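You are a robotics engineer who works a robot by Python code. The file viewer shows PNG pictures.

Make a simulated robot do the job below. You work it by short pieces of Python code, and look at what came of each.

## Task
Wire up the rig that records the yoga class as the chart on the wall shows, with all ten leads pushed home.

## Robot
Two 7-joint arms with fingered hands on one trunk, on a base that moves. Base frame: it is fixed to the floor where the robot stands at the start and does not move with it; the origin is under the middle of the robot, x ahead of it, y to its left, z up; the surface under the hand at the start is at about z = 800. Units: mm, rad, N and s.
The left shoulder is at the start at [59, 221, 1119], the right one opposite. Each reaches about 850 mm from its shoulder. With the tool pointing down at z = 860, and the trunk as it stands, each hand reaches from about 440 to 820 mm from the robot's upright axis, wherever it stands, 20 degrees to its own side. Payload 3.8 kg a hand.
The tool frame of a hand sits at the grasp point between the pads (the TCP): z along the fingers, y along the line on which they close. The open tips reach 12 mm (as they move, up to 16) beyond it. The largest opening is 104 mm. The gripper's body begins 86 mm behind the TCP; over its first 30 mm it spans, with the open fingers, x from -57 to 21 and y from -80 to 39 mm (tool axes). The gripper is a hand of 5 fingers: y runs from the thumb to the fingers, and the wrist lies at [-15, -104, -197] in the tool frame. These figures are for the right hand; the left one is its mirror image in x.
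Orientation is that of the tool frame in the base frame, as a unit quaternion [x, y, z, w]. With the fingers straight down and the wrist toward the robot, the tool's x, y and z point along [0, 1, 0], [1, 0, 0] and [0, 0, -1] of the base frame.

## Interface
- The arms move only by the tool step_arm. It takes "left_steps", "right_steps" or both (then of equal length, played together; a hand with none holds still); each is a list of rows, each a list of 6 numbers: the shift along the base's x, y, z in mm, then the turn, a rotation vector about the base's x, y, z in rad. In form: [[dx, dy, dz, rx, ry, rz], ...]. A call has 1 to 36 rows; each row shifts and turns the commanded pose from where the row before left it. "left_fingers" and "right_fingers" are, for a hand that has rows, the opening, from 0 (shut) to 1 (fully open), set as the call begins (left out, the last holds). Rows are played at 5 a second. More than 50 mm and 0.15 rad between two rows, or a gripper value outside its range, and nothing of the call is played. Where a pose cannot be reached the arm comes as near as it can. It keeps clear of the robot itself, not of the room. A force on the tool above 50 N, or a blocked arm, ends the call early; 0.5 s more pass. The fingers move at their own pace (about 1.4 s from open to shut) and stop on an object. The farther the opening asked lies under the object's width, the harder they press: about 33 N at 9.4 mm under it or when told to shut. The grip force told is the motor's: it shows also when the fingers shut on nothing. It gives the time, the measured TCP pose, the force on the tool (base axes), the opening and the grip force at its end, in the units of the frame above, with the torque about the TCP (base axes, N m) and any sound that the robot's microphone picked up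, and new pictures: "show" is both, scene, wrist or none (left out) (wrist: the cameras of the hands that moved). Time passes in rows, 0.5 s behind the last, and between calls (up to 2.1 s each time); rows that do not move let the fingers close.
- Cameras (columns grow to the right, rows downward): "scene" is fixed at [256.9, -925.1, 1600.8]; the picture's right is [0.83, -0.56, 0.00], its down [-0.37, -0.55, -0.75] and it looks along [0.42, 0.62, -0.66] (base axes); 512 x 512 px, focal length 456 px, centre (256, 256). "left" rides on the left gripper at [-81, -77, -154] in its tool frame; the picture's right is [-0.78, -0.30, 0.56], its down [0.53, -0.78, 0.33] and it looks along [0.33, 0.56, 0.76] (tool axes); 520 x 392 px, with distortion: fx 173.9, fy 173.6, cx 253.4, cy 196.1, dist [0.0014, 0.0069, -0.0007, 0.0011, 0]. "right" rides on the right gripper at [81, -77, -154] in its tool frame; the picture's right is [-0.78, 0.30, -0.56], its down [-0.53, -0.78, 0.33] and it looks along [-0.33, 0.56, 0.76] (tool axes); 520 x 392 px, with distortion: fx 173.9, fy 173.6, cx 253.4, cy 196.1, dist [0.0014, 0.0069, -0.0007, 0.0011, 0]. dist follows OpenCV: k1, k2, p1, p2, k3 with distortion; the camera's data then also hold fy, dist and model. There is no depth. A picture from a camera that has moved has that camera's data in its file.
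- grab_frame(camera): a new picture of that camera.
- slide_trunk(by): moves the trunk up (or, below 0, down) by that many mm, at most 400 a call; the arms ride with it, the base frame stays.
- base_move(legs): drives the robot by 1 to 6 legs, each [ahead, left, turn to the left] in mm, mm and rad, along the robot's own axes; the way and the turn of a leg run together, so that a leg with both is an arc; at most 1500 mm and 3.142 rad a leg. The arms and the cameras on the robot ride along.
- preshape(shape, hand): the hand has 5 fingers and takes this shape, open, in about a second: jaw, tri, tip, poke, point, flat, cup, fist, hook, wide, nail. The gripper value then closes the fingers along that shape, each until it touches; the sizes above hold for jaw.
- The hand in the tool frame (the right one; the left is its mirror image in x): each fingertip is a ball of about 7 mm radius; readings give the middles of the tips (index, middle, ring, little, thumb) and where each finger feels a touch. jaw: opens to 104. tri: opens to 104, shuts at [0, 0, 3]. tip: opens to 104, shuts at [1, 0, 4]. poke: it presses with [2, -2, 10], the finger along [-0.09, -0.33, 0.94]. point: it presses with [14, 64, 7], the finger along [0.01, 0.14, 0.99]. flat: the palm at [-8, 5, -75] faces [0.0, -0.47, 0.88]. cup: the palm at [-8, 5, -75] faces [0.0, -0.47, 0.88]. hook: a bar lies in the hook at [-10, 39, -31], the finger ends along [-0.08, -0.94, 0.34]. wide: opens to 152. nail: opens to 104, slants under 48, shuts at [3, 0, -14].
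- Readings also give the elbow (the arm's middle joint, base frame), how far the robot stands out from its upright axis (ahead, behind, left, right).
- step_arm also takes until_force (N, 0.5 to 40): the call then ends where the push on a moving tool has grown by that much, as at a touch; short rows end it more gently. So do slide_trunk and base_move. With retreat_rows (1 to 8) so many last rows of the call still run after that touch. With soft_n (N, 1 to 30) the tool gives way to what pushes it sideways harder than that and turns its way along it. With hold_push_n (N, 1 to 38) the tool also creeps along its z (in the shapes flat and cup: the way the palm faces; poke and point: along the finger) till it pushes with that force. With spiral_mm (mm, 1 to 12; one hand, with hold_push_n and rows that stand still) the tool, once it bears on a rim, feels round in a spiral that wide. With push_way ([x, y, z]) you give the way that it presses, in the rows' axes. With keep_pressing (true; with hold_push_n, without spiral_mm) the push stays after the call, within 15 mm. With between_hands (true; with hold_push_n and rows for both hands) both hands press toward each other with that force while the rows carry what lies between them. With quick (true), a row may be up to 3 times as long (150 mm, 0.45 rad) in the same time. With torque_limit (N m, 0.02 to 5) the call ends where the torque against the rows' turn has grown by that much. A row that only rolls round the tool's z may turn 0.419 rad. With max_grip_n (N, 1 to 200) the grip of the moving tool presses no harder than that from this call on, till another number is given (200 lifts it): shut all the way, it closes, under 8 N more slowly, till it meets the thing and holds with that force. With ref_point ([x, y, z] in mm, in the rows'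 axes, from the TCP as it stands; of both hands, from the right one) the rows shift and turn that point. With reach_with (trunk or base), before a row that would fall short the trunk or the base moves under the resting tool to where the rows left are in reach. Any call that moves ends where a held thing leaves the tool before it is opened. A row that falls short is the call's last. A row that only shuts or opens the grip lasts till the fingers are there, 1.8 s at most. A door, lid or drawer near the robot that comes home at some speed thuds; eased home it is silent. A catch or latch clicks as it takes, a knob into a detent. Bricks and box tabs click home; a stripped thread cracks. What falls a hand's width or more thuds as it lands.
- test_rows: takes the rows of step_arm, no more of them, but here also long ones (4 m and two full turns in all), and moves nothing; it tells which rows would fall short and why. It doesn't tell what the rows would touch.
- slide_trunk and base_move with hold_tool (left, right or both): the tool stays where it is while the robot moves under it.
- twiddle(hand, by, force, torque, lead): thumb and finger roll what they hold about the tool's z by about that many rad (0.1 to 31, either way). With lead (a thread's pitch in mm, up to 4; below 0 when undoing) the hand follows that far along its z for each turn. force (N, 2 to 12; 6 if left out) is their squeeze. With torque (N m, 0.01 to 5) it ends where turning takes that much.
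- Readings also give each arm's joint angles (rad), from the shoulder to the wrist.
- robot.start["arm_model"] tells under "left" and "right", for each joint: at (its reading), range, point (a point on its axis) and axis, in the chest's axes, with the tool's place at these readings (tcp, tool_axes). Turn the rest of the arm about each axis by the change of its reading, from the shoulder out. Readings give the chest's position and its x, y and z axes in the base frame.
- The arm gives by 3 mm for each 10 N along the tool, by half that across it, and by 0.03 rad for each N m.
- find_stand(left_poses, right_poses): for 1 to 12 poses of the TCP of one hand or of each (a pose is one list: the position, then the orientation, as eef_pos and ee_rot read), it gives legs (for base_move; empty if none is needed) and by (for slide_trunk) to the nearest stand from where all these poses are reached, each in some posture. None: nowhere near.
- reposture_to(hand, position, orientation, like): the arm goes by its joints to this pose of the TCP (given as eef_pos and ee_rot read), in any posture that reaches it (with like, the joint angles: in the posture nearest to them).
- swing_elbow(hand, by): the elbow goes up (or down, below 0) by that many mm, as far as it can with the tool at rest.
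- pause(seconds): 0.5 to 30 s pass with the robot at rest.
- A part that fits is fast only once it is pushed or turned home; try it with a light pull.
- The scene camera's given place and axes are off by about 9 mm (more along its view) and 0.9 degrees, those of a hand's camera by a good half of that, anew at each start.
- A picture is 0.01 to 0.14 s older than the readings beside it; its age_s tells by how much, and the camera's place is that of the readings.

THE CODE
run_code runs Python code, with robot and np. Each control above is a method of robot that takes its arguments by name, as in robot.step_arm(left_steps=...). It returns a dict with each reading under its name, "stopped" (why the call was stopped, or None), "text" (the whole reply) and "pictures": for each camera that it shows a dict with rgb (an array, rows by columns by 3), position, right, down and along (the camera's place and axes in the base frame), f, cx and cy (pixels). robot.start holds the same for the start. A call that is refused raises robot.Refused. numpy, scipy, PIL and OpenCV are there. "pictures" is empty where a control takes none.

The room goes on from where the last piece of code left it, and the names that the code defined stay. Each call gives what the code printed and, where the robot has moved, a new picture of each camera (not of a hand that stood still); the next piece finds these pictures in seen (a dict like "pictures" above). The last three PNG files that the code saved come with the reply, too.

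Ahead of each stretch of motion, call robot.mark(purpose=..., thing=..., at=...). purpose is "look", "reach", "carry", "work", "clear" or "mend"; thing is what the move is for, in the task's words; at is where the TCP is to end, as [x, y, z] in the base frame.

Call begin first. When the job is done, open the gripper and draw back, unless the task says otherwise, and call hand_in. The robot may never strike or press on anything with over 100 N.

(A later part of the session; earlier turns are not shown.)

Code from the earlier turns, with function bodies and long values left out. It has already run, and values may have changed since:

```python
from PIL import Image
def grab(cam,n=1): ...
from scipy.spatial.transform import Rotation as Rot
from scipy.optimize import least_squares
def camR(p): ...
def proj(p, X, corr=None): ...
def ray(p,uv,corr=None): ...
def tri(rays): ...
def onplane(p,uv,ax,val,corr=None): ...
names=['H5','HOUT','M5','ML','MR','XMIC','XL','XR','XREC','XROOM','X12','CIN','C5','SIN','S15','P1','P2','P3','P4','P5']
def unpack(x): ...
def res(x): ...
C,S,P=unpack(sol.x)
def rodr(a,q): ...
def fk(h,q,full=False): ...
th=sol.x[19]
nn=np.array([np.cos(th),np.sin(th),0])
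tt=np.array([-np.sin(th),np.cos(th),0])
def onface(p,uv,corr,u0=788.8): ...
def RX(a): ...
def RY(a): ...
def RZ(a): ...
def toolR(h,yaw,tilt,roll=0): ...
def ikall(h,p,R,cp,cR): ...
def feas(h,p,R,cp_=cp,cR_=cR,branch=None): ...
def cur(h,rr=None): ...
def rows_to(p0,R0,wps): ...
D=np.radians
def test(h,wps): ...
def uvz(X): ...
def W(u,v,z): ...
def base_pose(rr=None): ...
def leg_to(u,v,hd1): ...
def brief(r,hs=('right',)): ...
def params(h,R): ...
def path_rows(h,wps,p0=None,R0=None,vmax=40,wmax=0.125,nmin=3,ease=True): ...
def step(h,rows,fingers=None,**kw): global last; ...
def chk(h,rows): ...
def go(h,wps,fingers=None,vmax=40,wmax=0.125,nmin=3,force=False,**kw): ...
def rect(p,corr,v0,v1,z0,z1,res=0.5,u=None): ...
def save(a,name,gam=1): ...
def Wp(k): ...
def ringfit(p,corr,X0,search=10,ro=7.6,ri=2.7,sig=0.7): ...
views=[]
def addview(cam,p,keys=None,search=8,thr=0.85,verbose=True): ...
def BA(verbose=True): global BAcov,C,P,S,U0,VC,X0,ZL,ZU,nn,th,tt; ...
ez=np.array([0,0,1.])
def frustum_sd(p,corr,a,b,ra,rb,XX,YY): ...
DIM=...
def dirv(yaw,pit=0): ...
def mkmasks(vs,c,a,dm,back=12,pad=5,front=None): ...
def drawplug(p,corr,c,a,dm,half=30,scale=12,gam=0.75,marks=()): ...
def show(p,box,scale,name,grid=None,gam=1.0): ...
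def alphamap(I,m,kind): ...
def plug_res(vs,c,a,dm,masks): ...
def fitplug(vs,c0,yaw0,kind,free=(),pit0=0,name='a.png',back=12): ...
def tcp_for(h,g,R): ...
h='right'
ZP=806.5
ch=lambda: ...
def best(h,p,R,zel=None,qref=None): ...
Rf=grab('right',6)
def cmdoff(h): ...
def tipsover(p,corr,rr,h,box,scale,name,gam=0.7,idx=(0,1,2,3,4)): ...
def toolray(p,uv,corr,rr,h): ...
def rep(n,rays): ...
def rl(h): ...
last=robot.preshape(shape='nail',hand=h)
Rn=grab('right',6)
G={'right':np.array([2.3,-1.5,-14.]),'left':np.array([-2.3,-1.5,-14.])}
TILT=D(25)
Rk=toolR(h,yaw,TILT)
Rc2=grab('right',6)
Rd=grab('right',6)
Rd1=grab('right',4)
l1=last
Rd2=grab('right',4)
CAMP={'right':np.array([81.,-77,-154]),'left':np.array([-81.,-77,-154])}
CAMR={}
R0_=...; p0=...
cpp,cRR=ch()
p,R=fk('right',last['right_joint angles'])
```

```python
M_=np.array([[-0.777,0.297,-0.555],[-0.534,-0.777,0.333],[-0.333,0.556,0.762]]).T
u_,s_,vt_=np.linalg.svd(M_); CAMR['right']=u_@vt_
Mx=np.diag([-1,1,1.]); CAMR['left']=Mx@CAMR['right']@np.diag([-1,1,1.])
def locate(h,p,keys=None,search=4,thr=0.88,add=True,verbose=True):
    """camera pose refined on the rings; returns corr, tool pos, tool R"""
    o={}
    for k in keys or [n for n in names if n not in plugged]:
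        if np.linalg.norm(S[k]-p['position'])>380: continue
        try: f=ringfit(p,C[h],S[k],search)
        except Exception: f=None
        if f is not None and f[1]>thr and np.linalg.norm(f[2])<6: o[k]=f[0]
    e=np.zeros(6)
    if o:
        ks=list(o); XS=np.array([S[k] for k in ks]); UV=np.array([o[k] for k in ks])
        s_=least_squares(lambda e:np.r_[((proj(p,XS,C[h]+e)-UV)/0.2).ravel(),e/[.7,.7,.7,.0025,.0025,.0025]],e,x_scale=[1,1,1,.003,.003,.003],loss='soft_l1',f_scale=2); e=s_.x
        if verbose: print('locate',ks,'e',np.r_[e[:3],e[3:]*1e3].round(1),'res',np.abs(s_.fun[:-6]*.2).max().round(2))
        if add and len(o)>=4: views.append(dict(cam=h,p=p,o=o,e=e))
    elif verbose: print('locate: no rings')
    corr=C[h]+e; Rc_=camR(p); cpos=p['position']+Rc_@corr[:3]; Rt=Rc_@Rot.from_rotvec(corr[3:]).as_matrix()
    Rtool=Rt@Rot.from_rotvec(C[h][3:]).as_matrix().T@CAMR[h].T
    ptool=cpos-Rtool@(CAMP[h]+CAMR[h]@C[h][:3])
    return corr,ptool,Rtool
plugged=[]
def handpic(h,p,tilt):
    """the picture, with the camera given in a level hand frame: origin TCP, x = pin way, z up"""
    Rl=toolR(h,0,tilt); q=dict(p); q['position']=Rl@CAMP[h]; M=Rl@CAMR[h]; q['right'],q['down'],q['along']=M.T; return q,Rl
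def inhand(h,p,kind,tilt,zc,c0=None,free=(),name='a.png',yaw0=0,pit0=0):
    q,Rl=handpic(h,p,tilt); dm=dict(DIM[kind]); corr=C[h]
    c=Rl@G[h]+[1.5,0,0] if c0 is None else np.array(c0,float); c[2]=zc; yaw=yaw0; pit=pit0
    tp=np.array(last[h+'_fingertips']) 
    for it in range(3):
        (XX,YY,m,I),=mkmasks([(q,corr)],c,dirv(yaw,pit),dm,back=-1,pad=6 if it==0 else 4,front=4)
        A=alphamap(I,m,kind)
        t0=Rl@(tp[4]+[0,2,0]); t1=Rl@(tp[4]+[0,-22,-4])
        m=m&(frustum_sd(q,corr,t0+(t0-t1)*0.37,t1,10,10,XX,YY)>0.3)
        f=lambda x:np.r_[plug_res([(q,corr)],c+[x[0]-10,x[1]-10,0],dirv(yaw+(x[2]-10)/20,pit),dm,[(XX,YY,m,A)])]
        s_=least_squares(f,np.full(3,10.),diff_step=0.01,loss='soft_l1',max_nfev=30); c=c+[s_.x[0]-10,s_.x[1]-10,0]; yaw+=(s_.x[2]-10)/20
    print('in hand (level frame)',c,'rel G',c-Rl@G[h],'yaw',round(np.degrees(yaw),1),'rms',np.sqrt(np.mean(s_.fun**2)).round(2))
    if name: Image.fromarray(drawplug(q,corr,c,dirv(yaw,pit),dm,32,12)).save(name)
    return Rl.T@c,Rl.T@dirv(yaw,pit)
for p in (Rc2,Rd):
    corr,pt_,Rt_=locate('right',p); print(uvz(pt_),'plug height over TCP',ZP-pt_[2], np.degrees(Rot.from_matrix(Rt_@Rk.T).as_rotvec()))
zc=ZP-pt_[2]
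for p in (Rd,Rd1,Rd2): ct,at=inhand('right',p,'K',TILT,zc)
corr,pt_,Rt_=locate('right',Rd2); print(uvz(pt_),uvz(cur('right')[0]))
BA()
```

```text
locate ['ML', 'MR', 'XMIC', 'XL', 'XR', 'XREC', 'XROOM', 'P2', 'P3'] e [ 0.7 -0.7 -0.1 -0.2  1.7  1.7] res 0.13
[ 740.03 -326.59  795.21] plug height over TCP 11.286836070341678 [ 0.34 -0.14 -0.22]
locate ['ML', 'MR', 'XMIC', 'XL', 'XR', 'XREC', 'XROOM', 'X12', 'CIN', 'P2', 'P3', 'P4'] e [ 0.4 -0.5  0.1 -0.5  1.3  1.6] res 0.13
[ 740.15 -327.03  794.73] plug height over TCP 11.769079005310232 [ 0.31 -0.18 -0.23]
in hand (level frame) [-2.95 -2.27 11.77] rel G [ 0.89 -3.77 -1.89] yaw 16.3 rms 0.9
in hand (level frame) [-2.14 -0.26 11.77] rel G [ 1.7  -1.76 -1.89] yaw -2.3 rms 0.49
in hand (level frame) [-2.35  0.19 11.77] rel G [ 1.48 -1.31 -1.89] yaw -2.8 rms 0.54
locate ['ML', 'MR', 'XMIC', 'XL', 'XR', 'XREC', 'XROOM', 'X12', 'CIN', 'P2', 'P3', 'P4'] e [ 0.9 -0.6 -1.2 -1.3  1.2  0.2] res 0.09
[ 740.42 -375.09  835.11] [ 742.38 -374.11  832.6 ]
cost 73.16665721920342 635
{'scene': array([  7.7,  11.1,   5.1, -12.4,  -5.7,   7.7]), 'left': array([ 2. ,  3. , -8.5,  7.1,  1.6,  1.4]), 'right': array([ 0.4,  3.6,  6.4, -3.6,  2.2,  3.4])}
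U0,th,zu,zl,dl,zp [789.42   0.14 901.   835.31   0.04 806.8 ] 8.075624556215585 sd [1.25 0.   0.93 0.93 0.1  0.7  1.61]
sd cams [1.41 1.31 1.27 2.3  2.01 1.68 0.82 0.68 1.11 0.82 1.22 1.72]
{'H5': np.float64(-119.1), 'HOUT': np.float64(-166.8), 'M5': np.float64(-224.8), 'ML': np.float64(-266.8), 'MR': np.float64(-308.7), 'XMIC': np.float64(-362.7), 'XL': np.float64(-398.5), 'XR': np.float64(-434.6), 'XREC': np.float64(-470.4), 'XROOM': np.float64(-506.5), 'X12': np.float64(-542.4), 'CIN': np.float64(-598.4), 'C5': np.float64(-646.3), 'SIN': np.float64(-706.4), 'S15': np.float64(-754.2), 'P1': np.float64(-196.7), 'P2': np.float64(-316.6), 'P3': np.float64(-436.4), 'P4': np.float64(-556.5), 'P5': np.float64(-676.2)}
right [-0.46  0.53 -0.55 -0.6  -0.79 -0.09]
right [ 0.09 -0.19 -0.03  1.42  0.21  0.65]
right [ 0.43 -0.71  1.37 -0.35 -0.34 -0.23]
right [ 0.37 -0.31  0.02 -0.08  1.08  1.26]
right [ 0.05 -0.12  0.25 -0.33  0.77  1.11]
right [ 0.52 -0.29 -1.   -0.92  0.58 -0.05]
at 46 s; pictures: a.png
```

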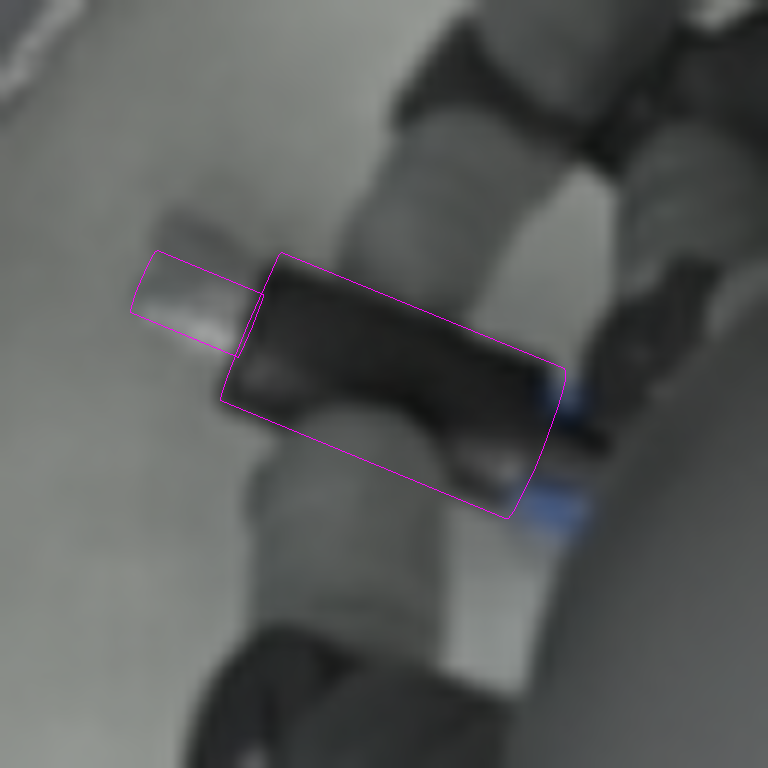

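```python
DIM['K'].update(L=24,D=12.2)
def tipof(kind,ct,at): return ct+at*(DIM[kind]['L']/2+DIM[kind]['pl'])
def sockpose(h,kind,ct,at,sock,gap,tilt,roll=0):
    Rn_=toolR(h,th,tilt,roll); a=Rn_@at
    R=Rot.align_vectors([nn],[a])[0].as_matrix()@Rn_
    return S[sock]-nn*gap-R@tipof(kind,ct,at),R
ct,at=inhand('right',Rd2,'K',TILT,zc,name=None)
corr,pt_,Rt_=locate('right',Rd2,add=False)
pT,RT=sockpose(h,'K',ct,at,'P3',7,TILT)
pF,_=sockpose(h,'K',ct,at,'P3',-12,TILT)
print(uvz(pT)); 
rows=path_rows(h,[(pT,RT)],p0=pt_,R0=Rt_,vmax=20)
chk(h,rows+[list(nn*20)+[0,0,0]])
robot.mark(purpose='carry',thing='black lead',at=[float(v) for v in pT])
step(h,rows); rl(h)
Rs=grab('right',6); Ss=grab('scene',3)
def tiperr(h,p,kind,ct,at,sock,add=True):
    corr,pt_,Rt_=locate(h,p,add=add); e=uvz(pt_+Rt_@tipof(kind,ct,at))-uvz(S[sock]); a=Rt_@at
    print('tip - socket (u,v,z)',e,'axis yaw,pitch',np.degrees([np.arcsin(a@tt),np.arcsin(a[2])]))
    return pt_,Rt_,e
ct,at=inhand('right',Rs,'K',TILT,zc)
pt_,Rt_,e=tiperr(h,Rs,'K',ct,at,'P3')
show(Rs,(190,170,300,270),10,'b.png',10,0.7); show(Ss,(270,215,350,285),14,'c.png',10,0.7);
```

```text
in hand (level frame) [-2.35 -0.03 11.77] rel G [ 1.48 -1.53 -1.89] yaw -0.9 rms 0.5
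locate ['ML', 'MR', 'XMIC', 'XL', 'XR', 'XREC', 'XROOM', 'X12', 'CIN', 'C5', 'P2', 'P3', 'P4'] e [ 0.5 -0.3 -1.  -0.9  0.8 -0.2] res 0.09
[ 763.31 -436.38  823.54]
7 every row is in reach
t 47.7 stopped None
right [ 817.9 -322.8  822.6] uvz [ 764.44 -434.5   822.6 ] F [0.1, -0.1, -0.3] T [0.02, 0.0, 0.02] gap 7.4 grip 7.3 q [1.333, 0.709, -1.171, 0.864, 0.522, -1.204, 1.99] elbow [381.9, -292.6, 1033.5]
  > right joints allow a turn about the tool's z of: [0.349, -1.396]
['fingertips: [[3.7, 10.3, -14.7], [-8.7, -1.4, -59.1], [-25.9, -3.4, -66.4], [-37.4, -5.4, -70.7], [3.6, -13.1, -14.7]]', 'touch: [[3.5, 4.7, -12.0], -, -, -, [2.6, -7.6, -15.5]]']
in hand (level frame) [-1.76 -0.01 11.77] rel G [ 2.07 -1.51 -1.89] yaw -1.1 rms 0.4
locate ['XMIC', 'XL', 'XR', 'XREC', 'XROOM', 'X12', 'CIN', 'P3', 'P4'] e [ 0.4 -0.4 -0.6  1.5 -0.2 -0.3] res 0.18
tip - socket (u,v,z) [-6.81  1.52 -0.63] axis yaw,pitch [ 0.22 -0.18]
at 48 s; pictures: scene, right, a.png, b.png, c.png
```

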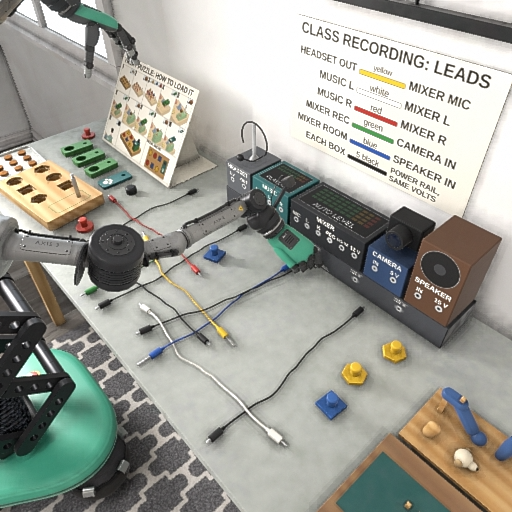

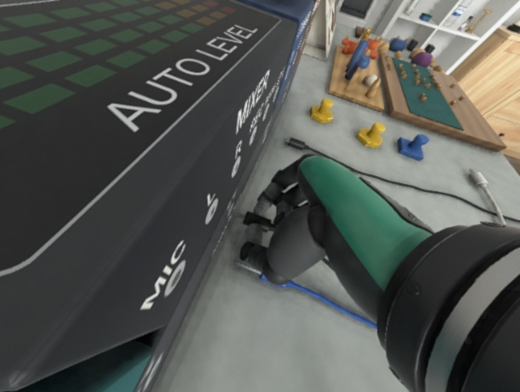

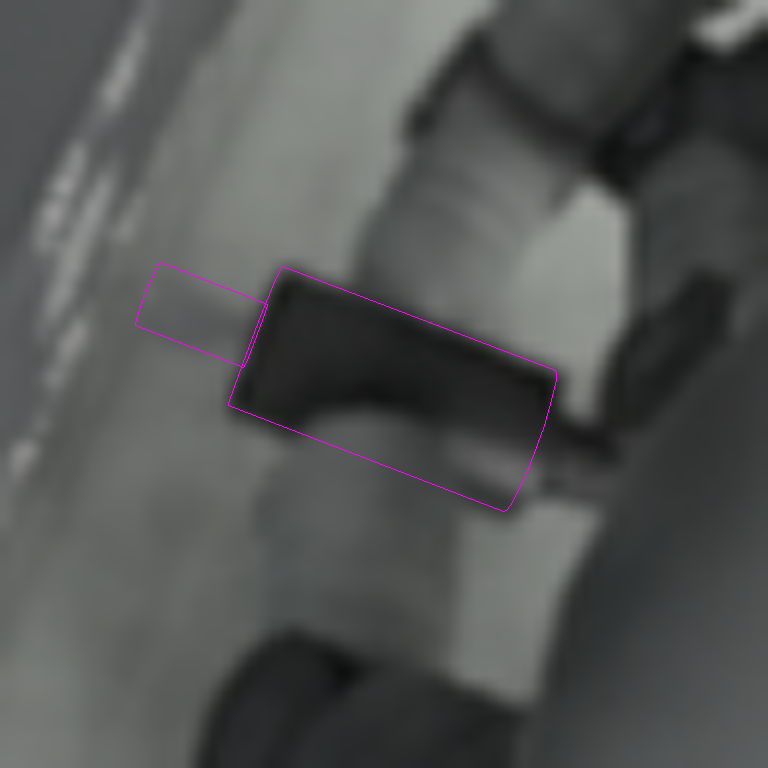

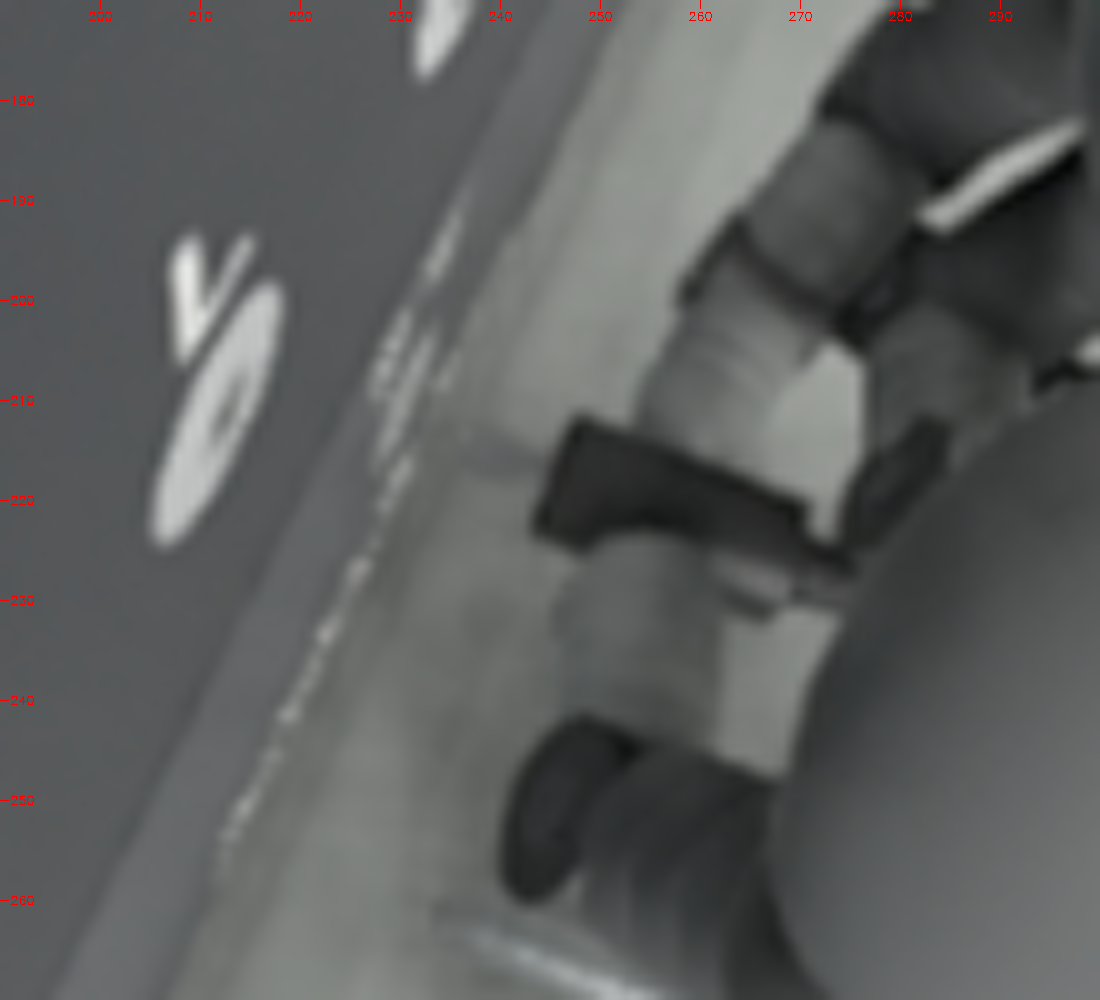

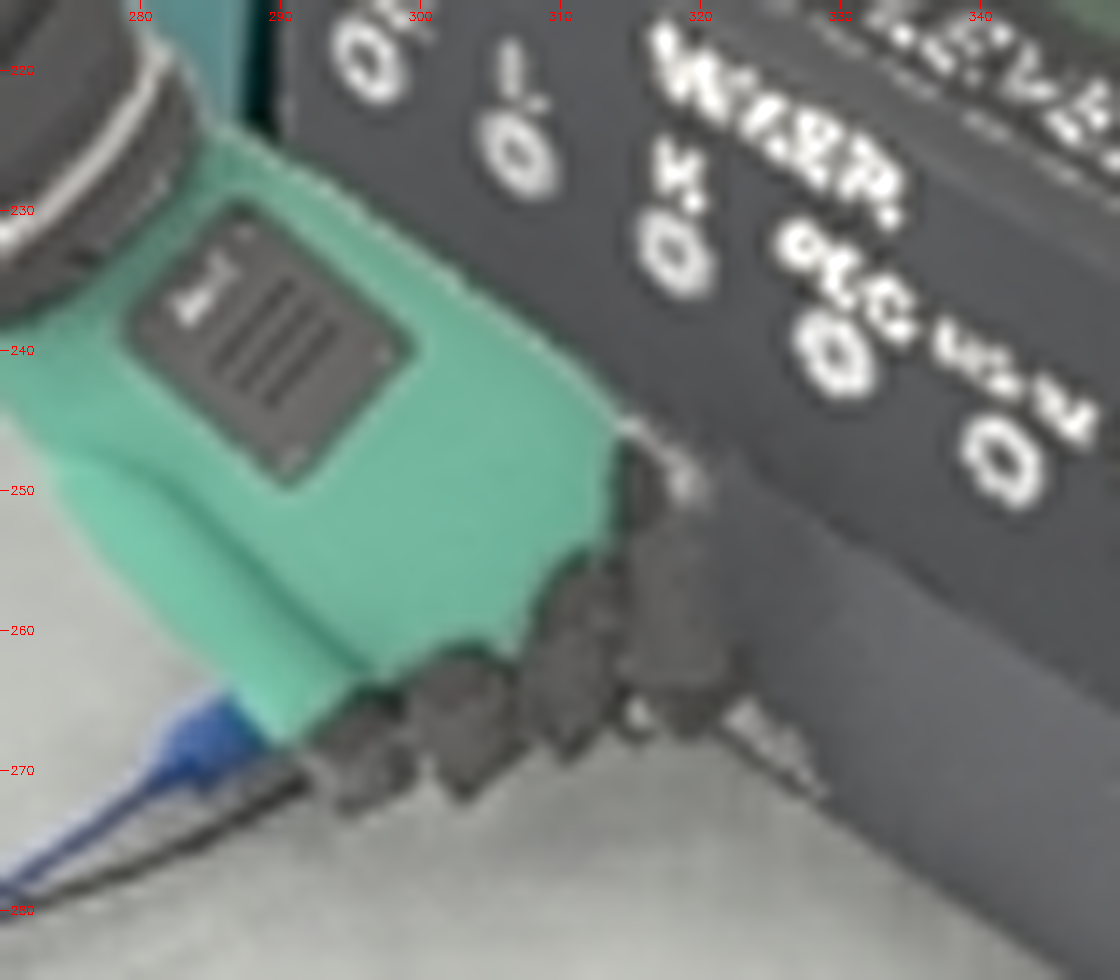

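```python
robot.mark(purpose='work',thing='black lead',at=[float(v) for v in cur(h)[0]+nn*16])
d=-tt*e[1]-ez*e[2]+nn*(-e[0]-3)
step(h,[list(d/3)+[0,0,0]]*3,fingers=0.0,max_grip_n=18); rl(h)
Rs=grab('right',4); ct,at=inhand('right',Rs,'K',TILT,zc,name=None); pt_,Rt_,e=tiperr(h,Rs,'K',ct,at,'P3',add=False)
```

```text
t 48.8 stopped None
right [ 821.1 -324.2  823.6] uvz [ 767.41 -436.33  823.6 ] F [0.0, 0.0, -0.1] T [-0.03, 0.0, 0.01] gap 6.5 grip 7.9 q [1.344, 0.688, -1.169, 0.822, 0.52, -1.189, 1.974] elbow [384.1, -284.6, 1035.4]
  > right joints allow a turn about the tool's z of: [0.349, -1.396]
['fingertips: [[2.8, 8.7, -13.2], [-8.7, -1.4, -59.1], [-25.9, -3.4, -66.4], [-37.4, -5.4, -70.7], [3.2, -14.4, -15.1]]', 'touch: [[3.4, 5.0, -13.3], -, -, -, [2.4, -8.0, -13.4]]']
in hand (level frame) [-1.55  0.59 11.77] rel G [ 2.28 -0.91 -1.89] yaw -1.9 rms 0.44
locate ['XMIC', 'XL', 'XR', 'XREC', 'XROOM', 'X12', 'CIN', 'P3'] e [-0.1  0.3 -0.5  4.4  2.3  0.1] res 0.39
tip - socket (u,v,z) [-2.82 -0.23 -0.52] axis yaw,pitch [-0.56 -0.15]
at 49 s; pictures: scene, right
```

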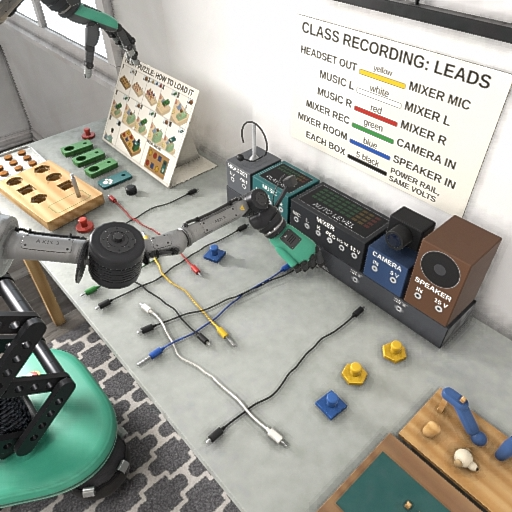

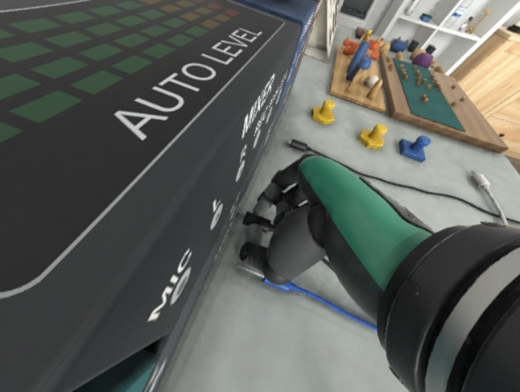

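```python
step(h,[[0]*6]*10,hold_push_n=4,push_way=[float(v) for v in nn]); rl(h)
Rs=grab('right',4); ct2,at2=inhand('right',Rs,'K',TILT,zc,name=None)
print('tip by readings',uvz(cur(h)[0]+cur(h)[1]@tipof('K',ct,at))-uvz(S['P3']))
show(Rs,(200,175,300,265),11,'b.png',10,0.6);
```

```text
t 51.4 stopped None
right [ 826.1 -323.8  822.8] uvz [ 772.42 -436.64  822.8 ] F [-2.9, -1.8, 1.1] T [0.03, -0.06, -0.03] gap 6.4 grip 17.9 q [1.354, 0.66, -1.169, 0.771, 0.518, -1.173, 1.96] elbow [389.0, -278.1, 1037.1]
  > right joints allow a turn about the tool's z of: [0.175, -1.222]
['mean force: [-1.62, -0.54, -0.32]', 'fingertips: [[5.5, 11.0, -13.0], [-8.7, -1.4, -59.1], [-25.9, -3.4, -66.4], [-37.4, -5.4, -70.7], [3.3, -13.3, -15.2]]', 'touch: [[5.6, 5.3, -11.3], -, -, -, [4.4, -8.2, -13.1]]']
in hand (level frame) [-2.11 -0.08 11.77] rel G [ 1.72 -1.58 -1.89] yaw -1.3 rms 0.51
tip by readings [ 2.86  0.08 -0.68]
at 52 s; pictures: scene, right, b.png
```

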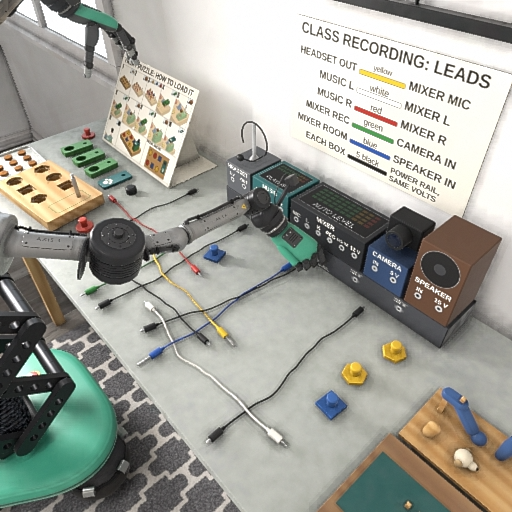

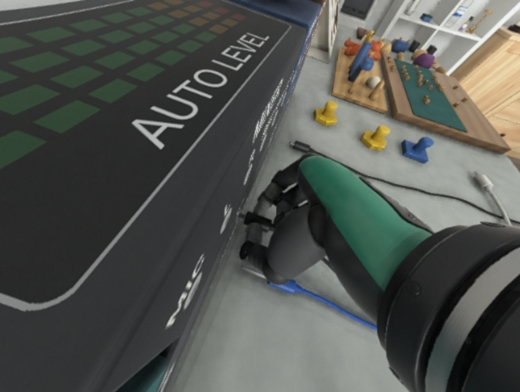

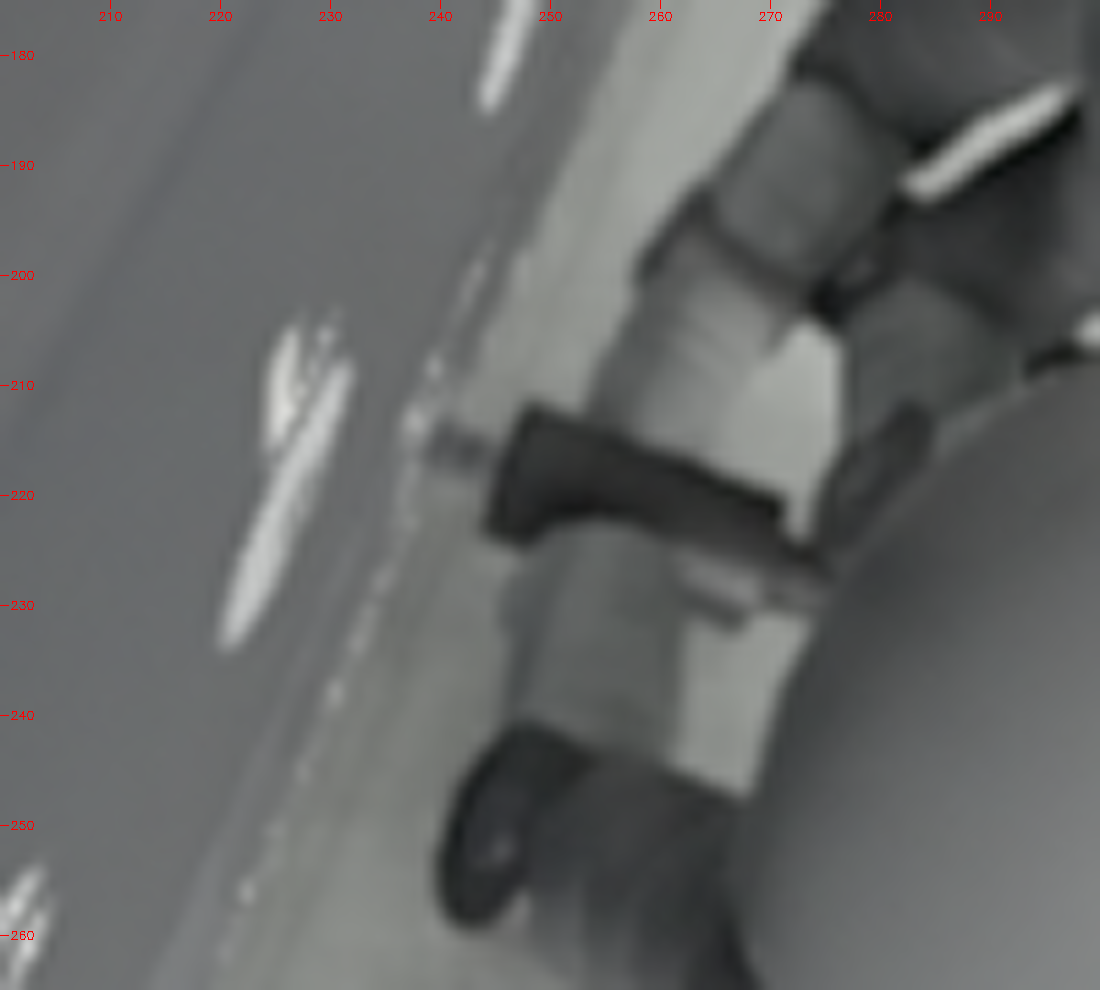

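```python
step(h,[[0]*6]*5,hold_push_n=12,push_way=[float(v) for v in nn],spiral_mm=3); rl(h)
Rs=grab('right',4); ct2,at2=inhand('right',Rs,'K',TILT,zc,name=None)
print('tip by readings',uvz(cur(h)[0]+cur(h)[1]@tipof('K',ct,at))-uvz(S['P3']))
show(Rs,(200,175,300,265),11,'b.png',10,0.6);
```

```text
t 56.3 stopped stopped in row 5 (right hand): it sank and bears again, or is held from two sides; the commanded pose is now the measured one
right [ 834.  -322.7  825. ] uvz [ 780.4  -436.66  825.  ] F [-3.9, -1.2, -4.1] T [0.0, -0.03, 0.04] gap 6.4 grip 18.4 q [1.33, 0.686, -1.159, 0.822, 0.478, -1.129, 2.021] elbow [387.0, -285.4, 1031.8]
  > right joints allow a turn about the tool's z of: [0.349, -2.094]
  > the right tool went since the first touch: [5.5, 0.8, 2.0]
  > stopped in row 5 (right hand): it sank and bears again, or is held from two sides; the commanded pose is now the measured one
['mean force: [-6.4, -1.29, -0.29]', 'fingertips: [[2.9, 9.2, -13.2], [-8.7, -1.4, -59.1], [-25.9, -3.4, -66.4], [-37.4, -5.4, -70.7], [3.8, -12.4, -15.1]]', 'touch: [[3.6, 4.4, -11.1], -, -, -, [3.4, -7.9, -12.3]]']
in hand (level frame) [-1.97  0.4  11.77] rel G [ 1.86 -1.1  -1.89] yaw 1.9 rms 0.51
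tip by readings [10.01  0.33  2.8 ]
at 57 s; pictures: scene, right, left, b.png
```

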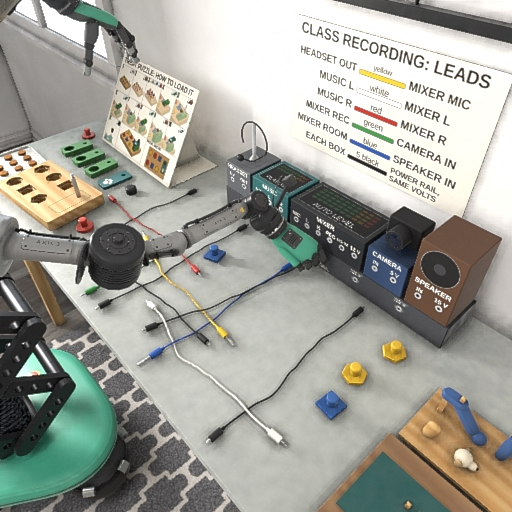

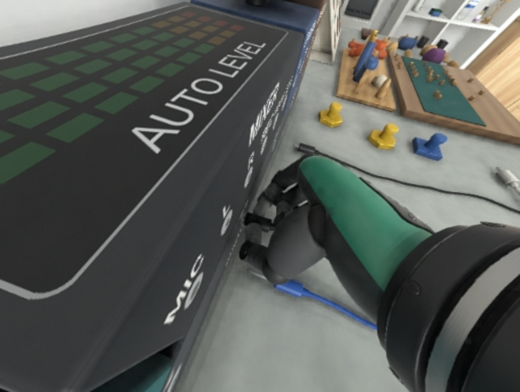

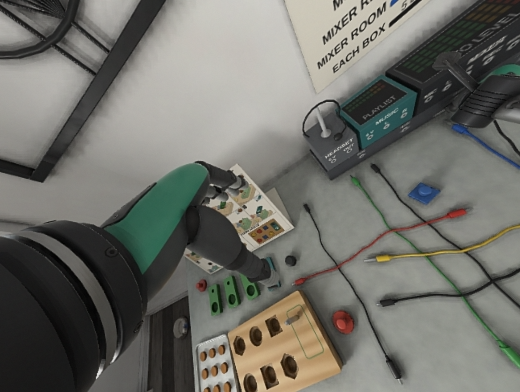

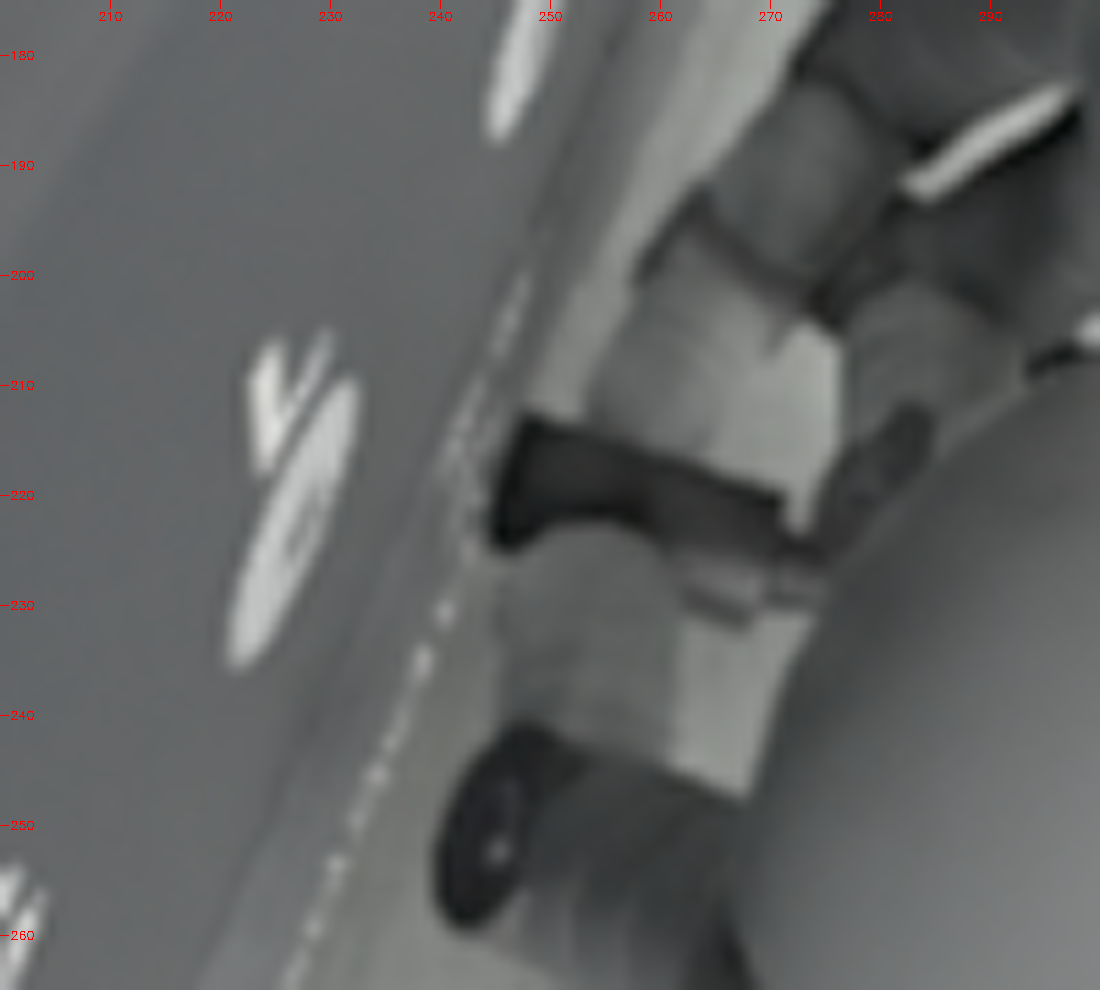

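```python
print(last['text'][-900:])
p0,R0_=cur(h); print('hand turned by',np.degrees(np.array([nn,tt,ez])@Rot.from_matrix(R0_@RT.T).as_rotvec()))
corr,pt_,Rt_=locate(h,Rs,add=False)
def seated(p,corr,kind,sock,gap=0,half=28,scale=14,gam=0.6):
    return drawplug(p,corr,S[sock]-nn*(gap+DIM[kind]['L']/2),nn,DIM[kind],half,scale,gam)
Image.fromarray(seated(Rs,corr,'K','P3')).save('a.png')
print('front of body - face',uvz(pt_+Rt_@(ct2+at2*12))-uvz(S['P3']))
```

```text
29]
right_torque: [0.0, -0.03, 0.04]
right_finger_gap: 6.4
right_finger_force: 18.4
right_shape: nail
right_fingertips: [[2.9, 9.2, -13.2], [-8.7, -1.4, -59.1], [-25.9, -3.4, -66.4], [-37.4, -5.4, -70.7], [3.8, -12.4, -15.1]]
right_touch: [[3.6, 4.4, -11.1], -, -, -, [3.4, -7.9, -12.3]]
right_joint angles: [1.33, 0.686, -1.159, 0.822, 0.478, -1.129, 2.021]
right_elbow: [387.0, -285.4, 1031.8]
right joints allow a turn about the tool's z of: [0.349, -2.094]
the right tool went since the first touch: [5.5, 0.8, 2.0]
trunk travel left (down, up): [-200.0, 257.0]
robot x, y, heading: [44.5, 59.5, 0.144]
stands out: [732.0, 362.0, 344.0, 540.0]
chest position: [67.0, 57.7, 1131.3]
chest axes: [[0.975, 0.1401, -0.1726], [-0.1422, 0.9898, 0.0005], [0.1709, 0.024, 0.985]]
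stopped in row 5 (right hand): it sank and bears again, or is held from two sides; the commanded pose is now the measured one
hand turned by [-0.01 -3.93  1.09]
locate ['XMIC', 'XL', 'XR', 'XREC', 'XROOM', 'X12'] e [ 0.1 -0.1  0.1  0.8  0.7  0.3] res 0.11
front of body - face [-2.2   0.56  2.64]
at 57 s; pictures: a.png
```

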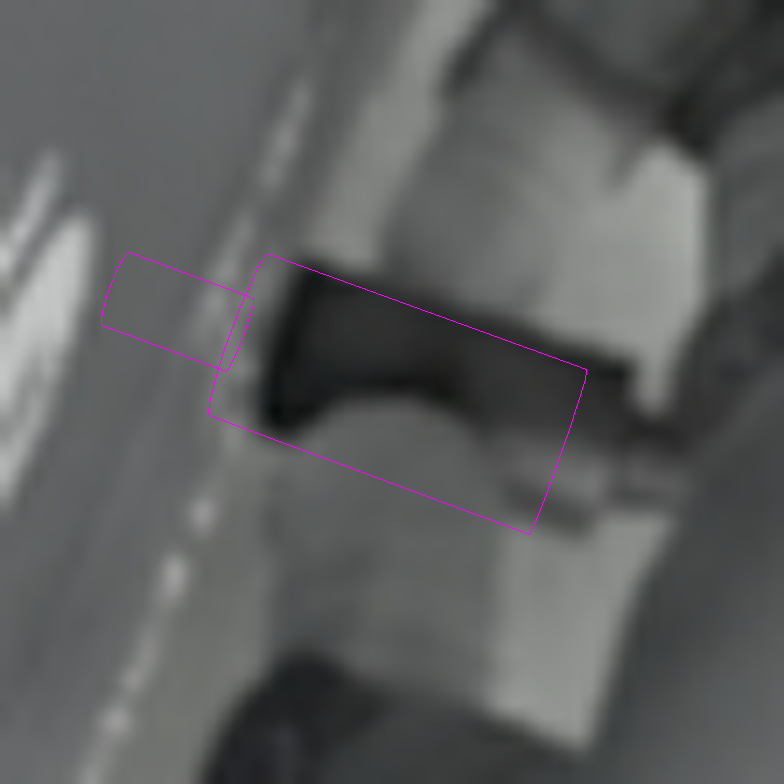

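```python
rows=[list(-ez*0.4)+list(tt*D(0.8))]*3+[[0]*6]*9
step(h,rows,hold_push_n=16,push_way=[float(v) for v in nn],max_grip_n=22); rl(h)
p0,R0_=cur(h); print('hand turned by',np.degrees(np.array([nn,tt,ez])@Rot.from_matrix(R0_@RT.T).as_rotvec()))
Rs=grab('right',4); ct2,at2=inhand('right',Rs,'K',TILT,zc,name=None)
corr,pt_,Rt_=locate(h,Rs,add=False)
Image.fromarray(seated(Rs,corr,'K','P3')).save('a.png')
print('front of body - face',uvz(pt_+Rt_@(ct2+at2*12))-uvz(S['P3']))
```

```text
t 59.1 stopped None
right [ 835.4 -324.   824.5] uvz [ 781.6  -438.14  824.5 ] F [-15.7, 0.7, -2.1] T [-0.04, -0.17, 0.0] gap 6.7 grip 22.5 q [1.367, 0.611, -1.157, 0.689, 0.49, -1.124, 1.951] elbow [395.1, -265.2, 1034.0]
  > right joints allow a turn about the tool's z of: [0.175, -1.222]
  > heard: snap
['mean force: [-14.52, 0.08, -1.98]', 'fingertips: [[3.3, 9.3, -14.0], [-8.7, -1.4, -59.1], [-25.9, -3.4, -66.4], [-37.4, -5.4, -70.7], [3.2, -13.0, -14.9]]', 'touch: [[2.7, 3.9, -10.3], -, -, -, [1.9, -8.4, -11.8]]']
hand turned by [-0.35 -1.32  0.74]
in hand (level frame) [-4.72  0.47 11.77] rel G [-0.89 -1.03 -1.89] yaw -1.1 rms 0.82
locate: no rings
front of body - face [-0.31 -0.99  2.7 ]
at 59 s; pictures: scene, right, a.png
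```

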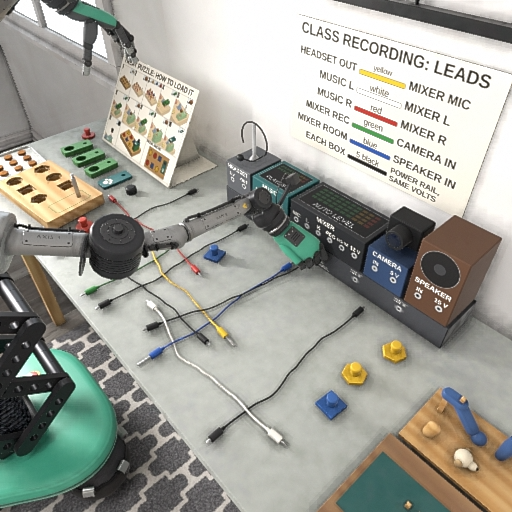

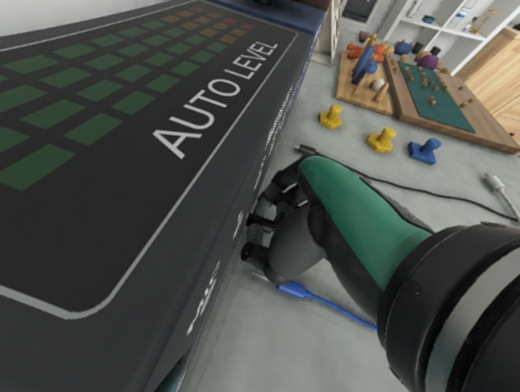

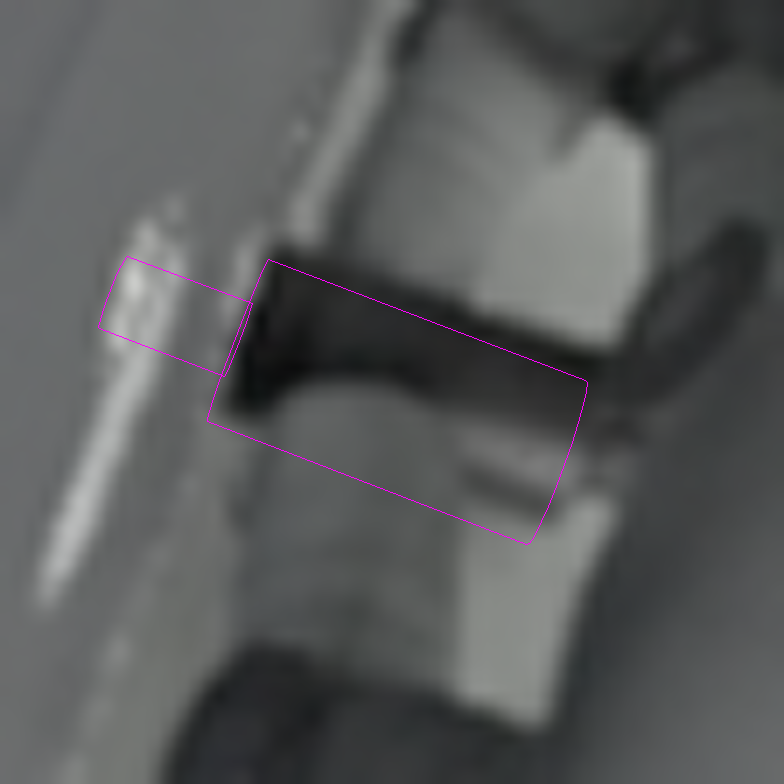

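```python
def fl(v): return [float(x) for x in v]
def pullcheck(h):
    u0=cur(h)[0]@nn
    robot.mark(purpose='work',thing=THING,at=fl(cur(h)[0]))
    step(h,[[0]*6]*5,hold_push_n=3,push_way=fl(-nn)); print('moved back',round(u0-cur(h)[0]@nn,1),'mean F',last.get(h+'_mean force'))
THING='black lead'
pullcheck(h); plugged.append('P3')
ZP=806.1
c2,yaw2,_,_=fitplug([(Rf,C['right']),(Rn,C['right'])],np.r_[P['K2f'][:2],ZP],th,'K',name='a.png')
```

```text
t 60.3 stopped None
right [ 831.8 -321.7  824. ] uvz [ 778.36 -435.36  824.  ] F [5.5, -0.4, -2.0] T [-0.01, 0.09, 0.01] gap 6.3 grip 22.0 q [1.346, 0.656, -1.15, 0.775, 0.49, -1.152, 1.969] elbow [390.5, -275.1, 1033.8]
  > right joints allow a turn about the tool's z of: [0.349, -1.396]
moved back 3.2 mean F [0.62, -0.77, -1.65]
plug K uvz [ 747.94 -206.99  806.1 ] yaw rel -2.9 pit 0.0 {'L': 24.0, 'D': 12.2, 'pl': 9.5, 'pd': 5.5} rms 0.76
at 60 s; pictures: scene, right, left, a.png
```

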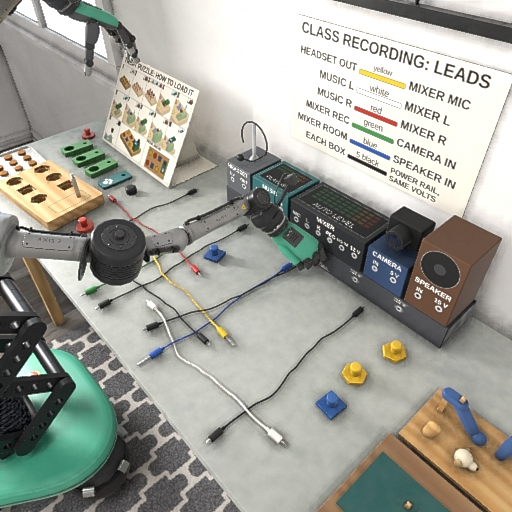

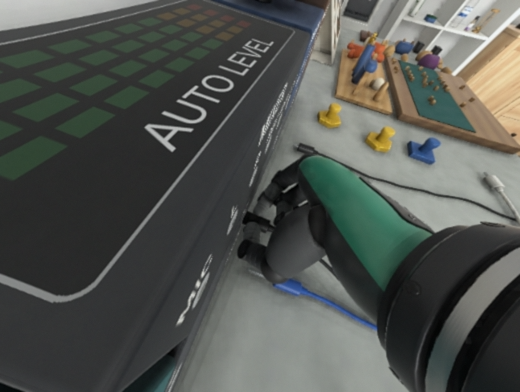

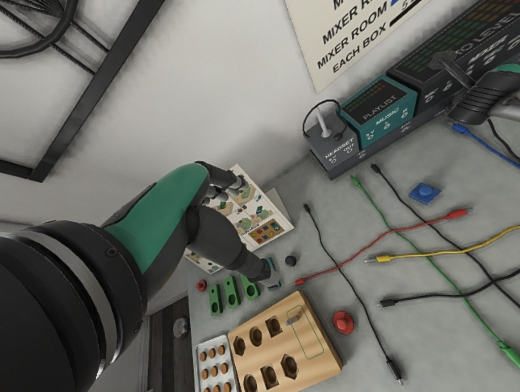

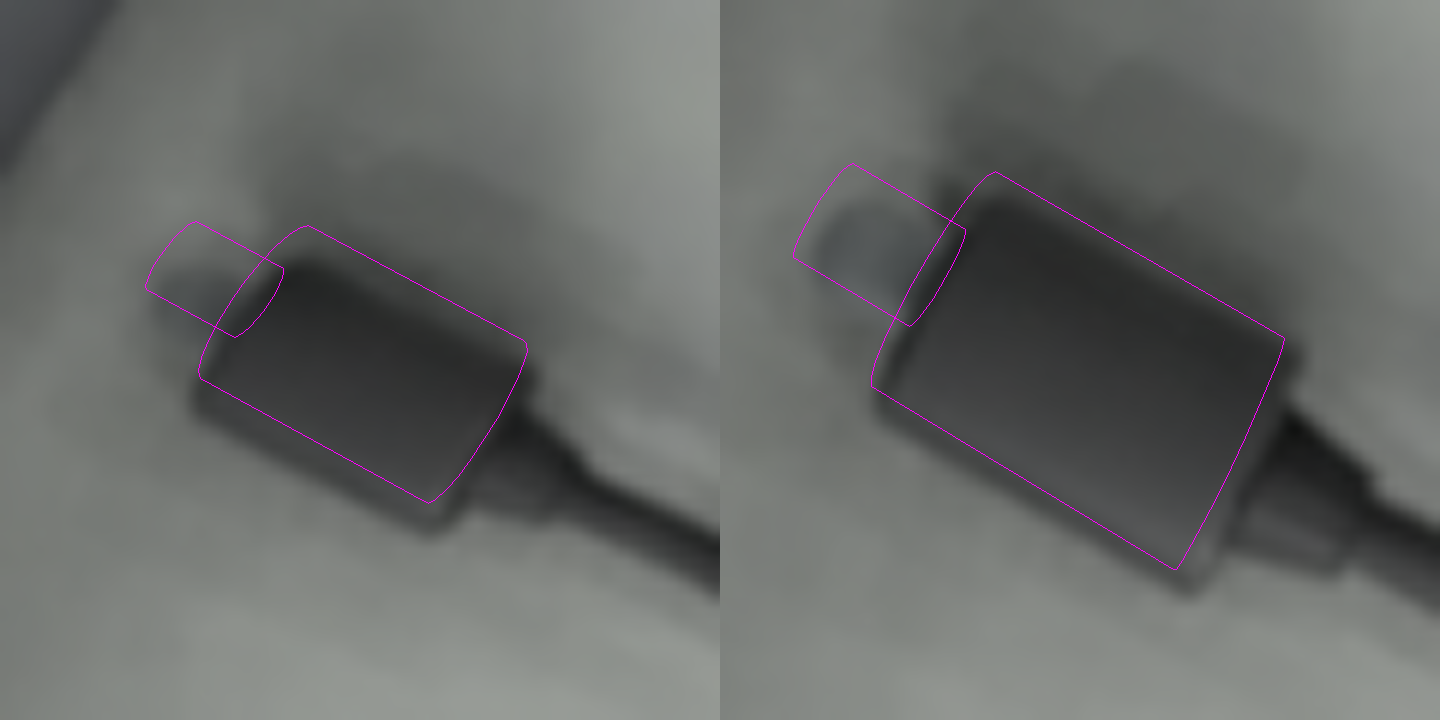

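```python
OPEN=0.245
def Gpose(h,c,yaw,z,back=1.5,tilt=None,roll=0):
    R=toolR(h,yaw,TILT if tilt is None else tilt,roll); g=np.array(c,float)-dirv(yaw)*back; g[2]=z
    return tcp_for(h,g,R),R
def letgo(h,fwd=0.8,opening=None):
    robot.mark(purpose='clear',thing=THING,at=fl(cur(h)[0]-nn*25+ez*20))
    step(h,[list(nn*fwd)+[0,0,0],[0]*6],fingers=OPEN if opening is None else opening)
letgo(h); rl(h)
p0,R0_=cur(h)
pA,RA=Gpose(h,c2,th-D(3),838)
robot.mark(purpose='reach',thing=THING,at=fl(pA-ez*30))
go(h,[(p0-nn*16+ez*14,R0_),(W(735,-380,862),R0_),(pA+ez*22-tt*25,RA),(pA,RA)],vmax=32)
Rw=grab('right',6); Sw=grab('scene',3)
corr,pt_,Rt_=locate(h,Rw)
c2,yaw2,_,_=fitplug([(Rw,corr)],c2,th-D(3),'K',name='a.png',back=4)
Image.fromarray(np.hstack([seated(Rw,corr,'K','P3',half=25,scale=14),seated(Sw,C['scene'],'K','P3',half=25,scale=14)])).save('b.png')
```

```text
t 62.0 stopped None
right [ 830.6 -323.5  826.4] uvz [ 776.92 -436.97  826.4 ] F [-0.8, 0.1, -0.8] T [0.02, 0.0, 0.0] gap 25.5 grip 0.0 q [1.346, 0.66, -1.147, 0.778, 0.489, -1.155, 1.969] elbow [388.7, -275.8, 1035.7]
  > right joints allow a turn about the tool's z of: [0.349, -1.396]
['fingertips: [[1.6, 19.6, -14.1], [-9.0, -3.9, -47.2], [-25.0, -7.8, -56.0], [-35.6, -7.8, -62.1], [1.3, -21.4, -14.9]]']
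11 every row is in reach
t 64.7 stopped None
right [ 772.1 -100.7  823.6] uvz [ 750.3  -208.17  823.6 ] F [0.7, 0.3, -0.2] T [0.03, -0.02, 0.02] gap 25.5 grip 0.1 q [1.314, 0.405, -1.203, 1.068, 0.38, -1.639, 2.356] elbow [400.9, -208.9, 1010.6]
  > right joints allow a turn about the tool's z of: [0.698, -2.443]
locate ['M5'] e [-0.9 -0.6 -0.3  1.1 -1.3 -0.2] res 0.04
plug K uvz [ 747.52 -208.68  806.1 ] yaw rel 1.4 pit 0.0 {'L': 24.0, 'D': 12.2, 'pl': 9.5, 'pd': 5.5} rms 1.33
at 65 s; pictures: scene, right, a.png, b.png
```

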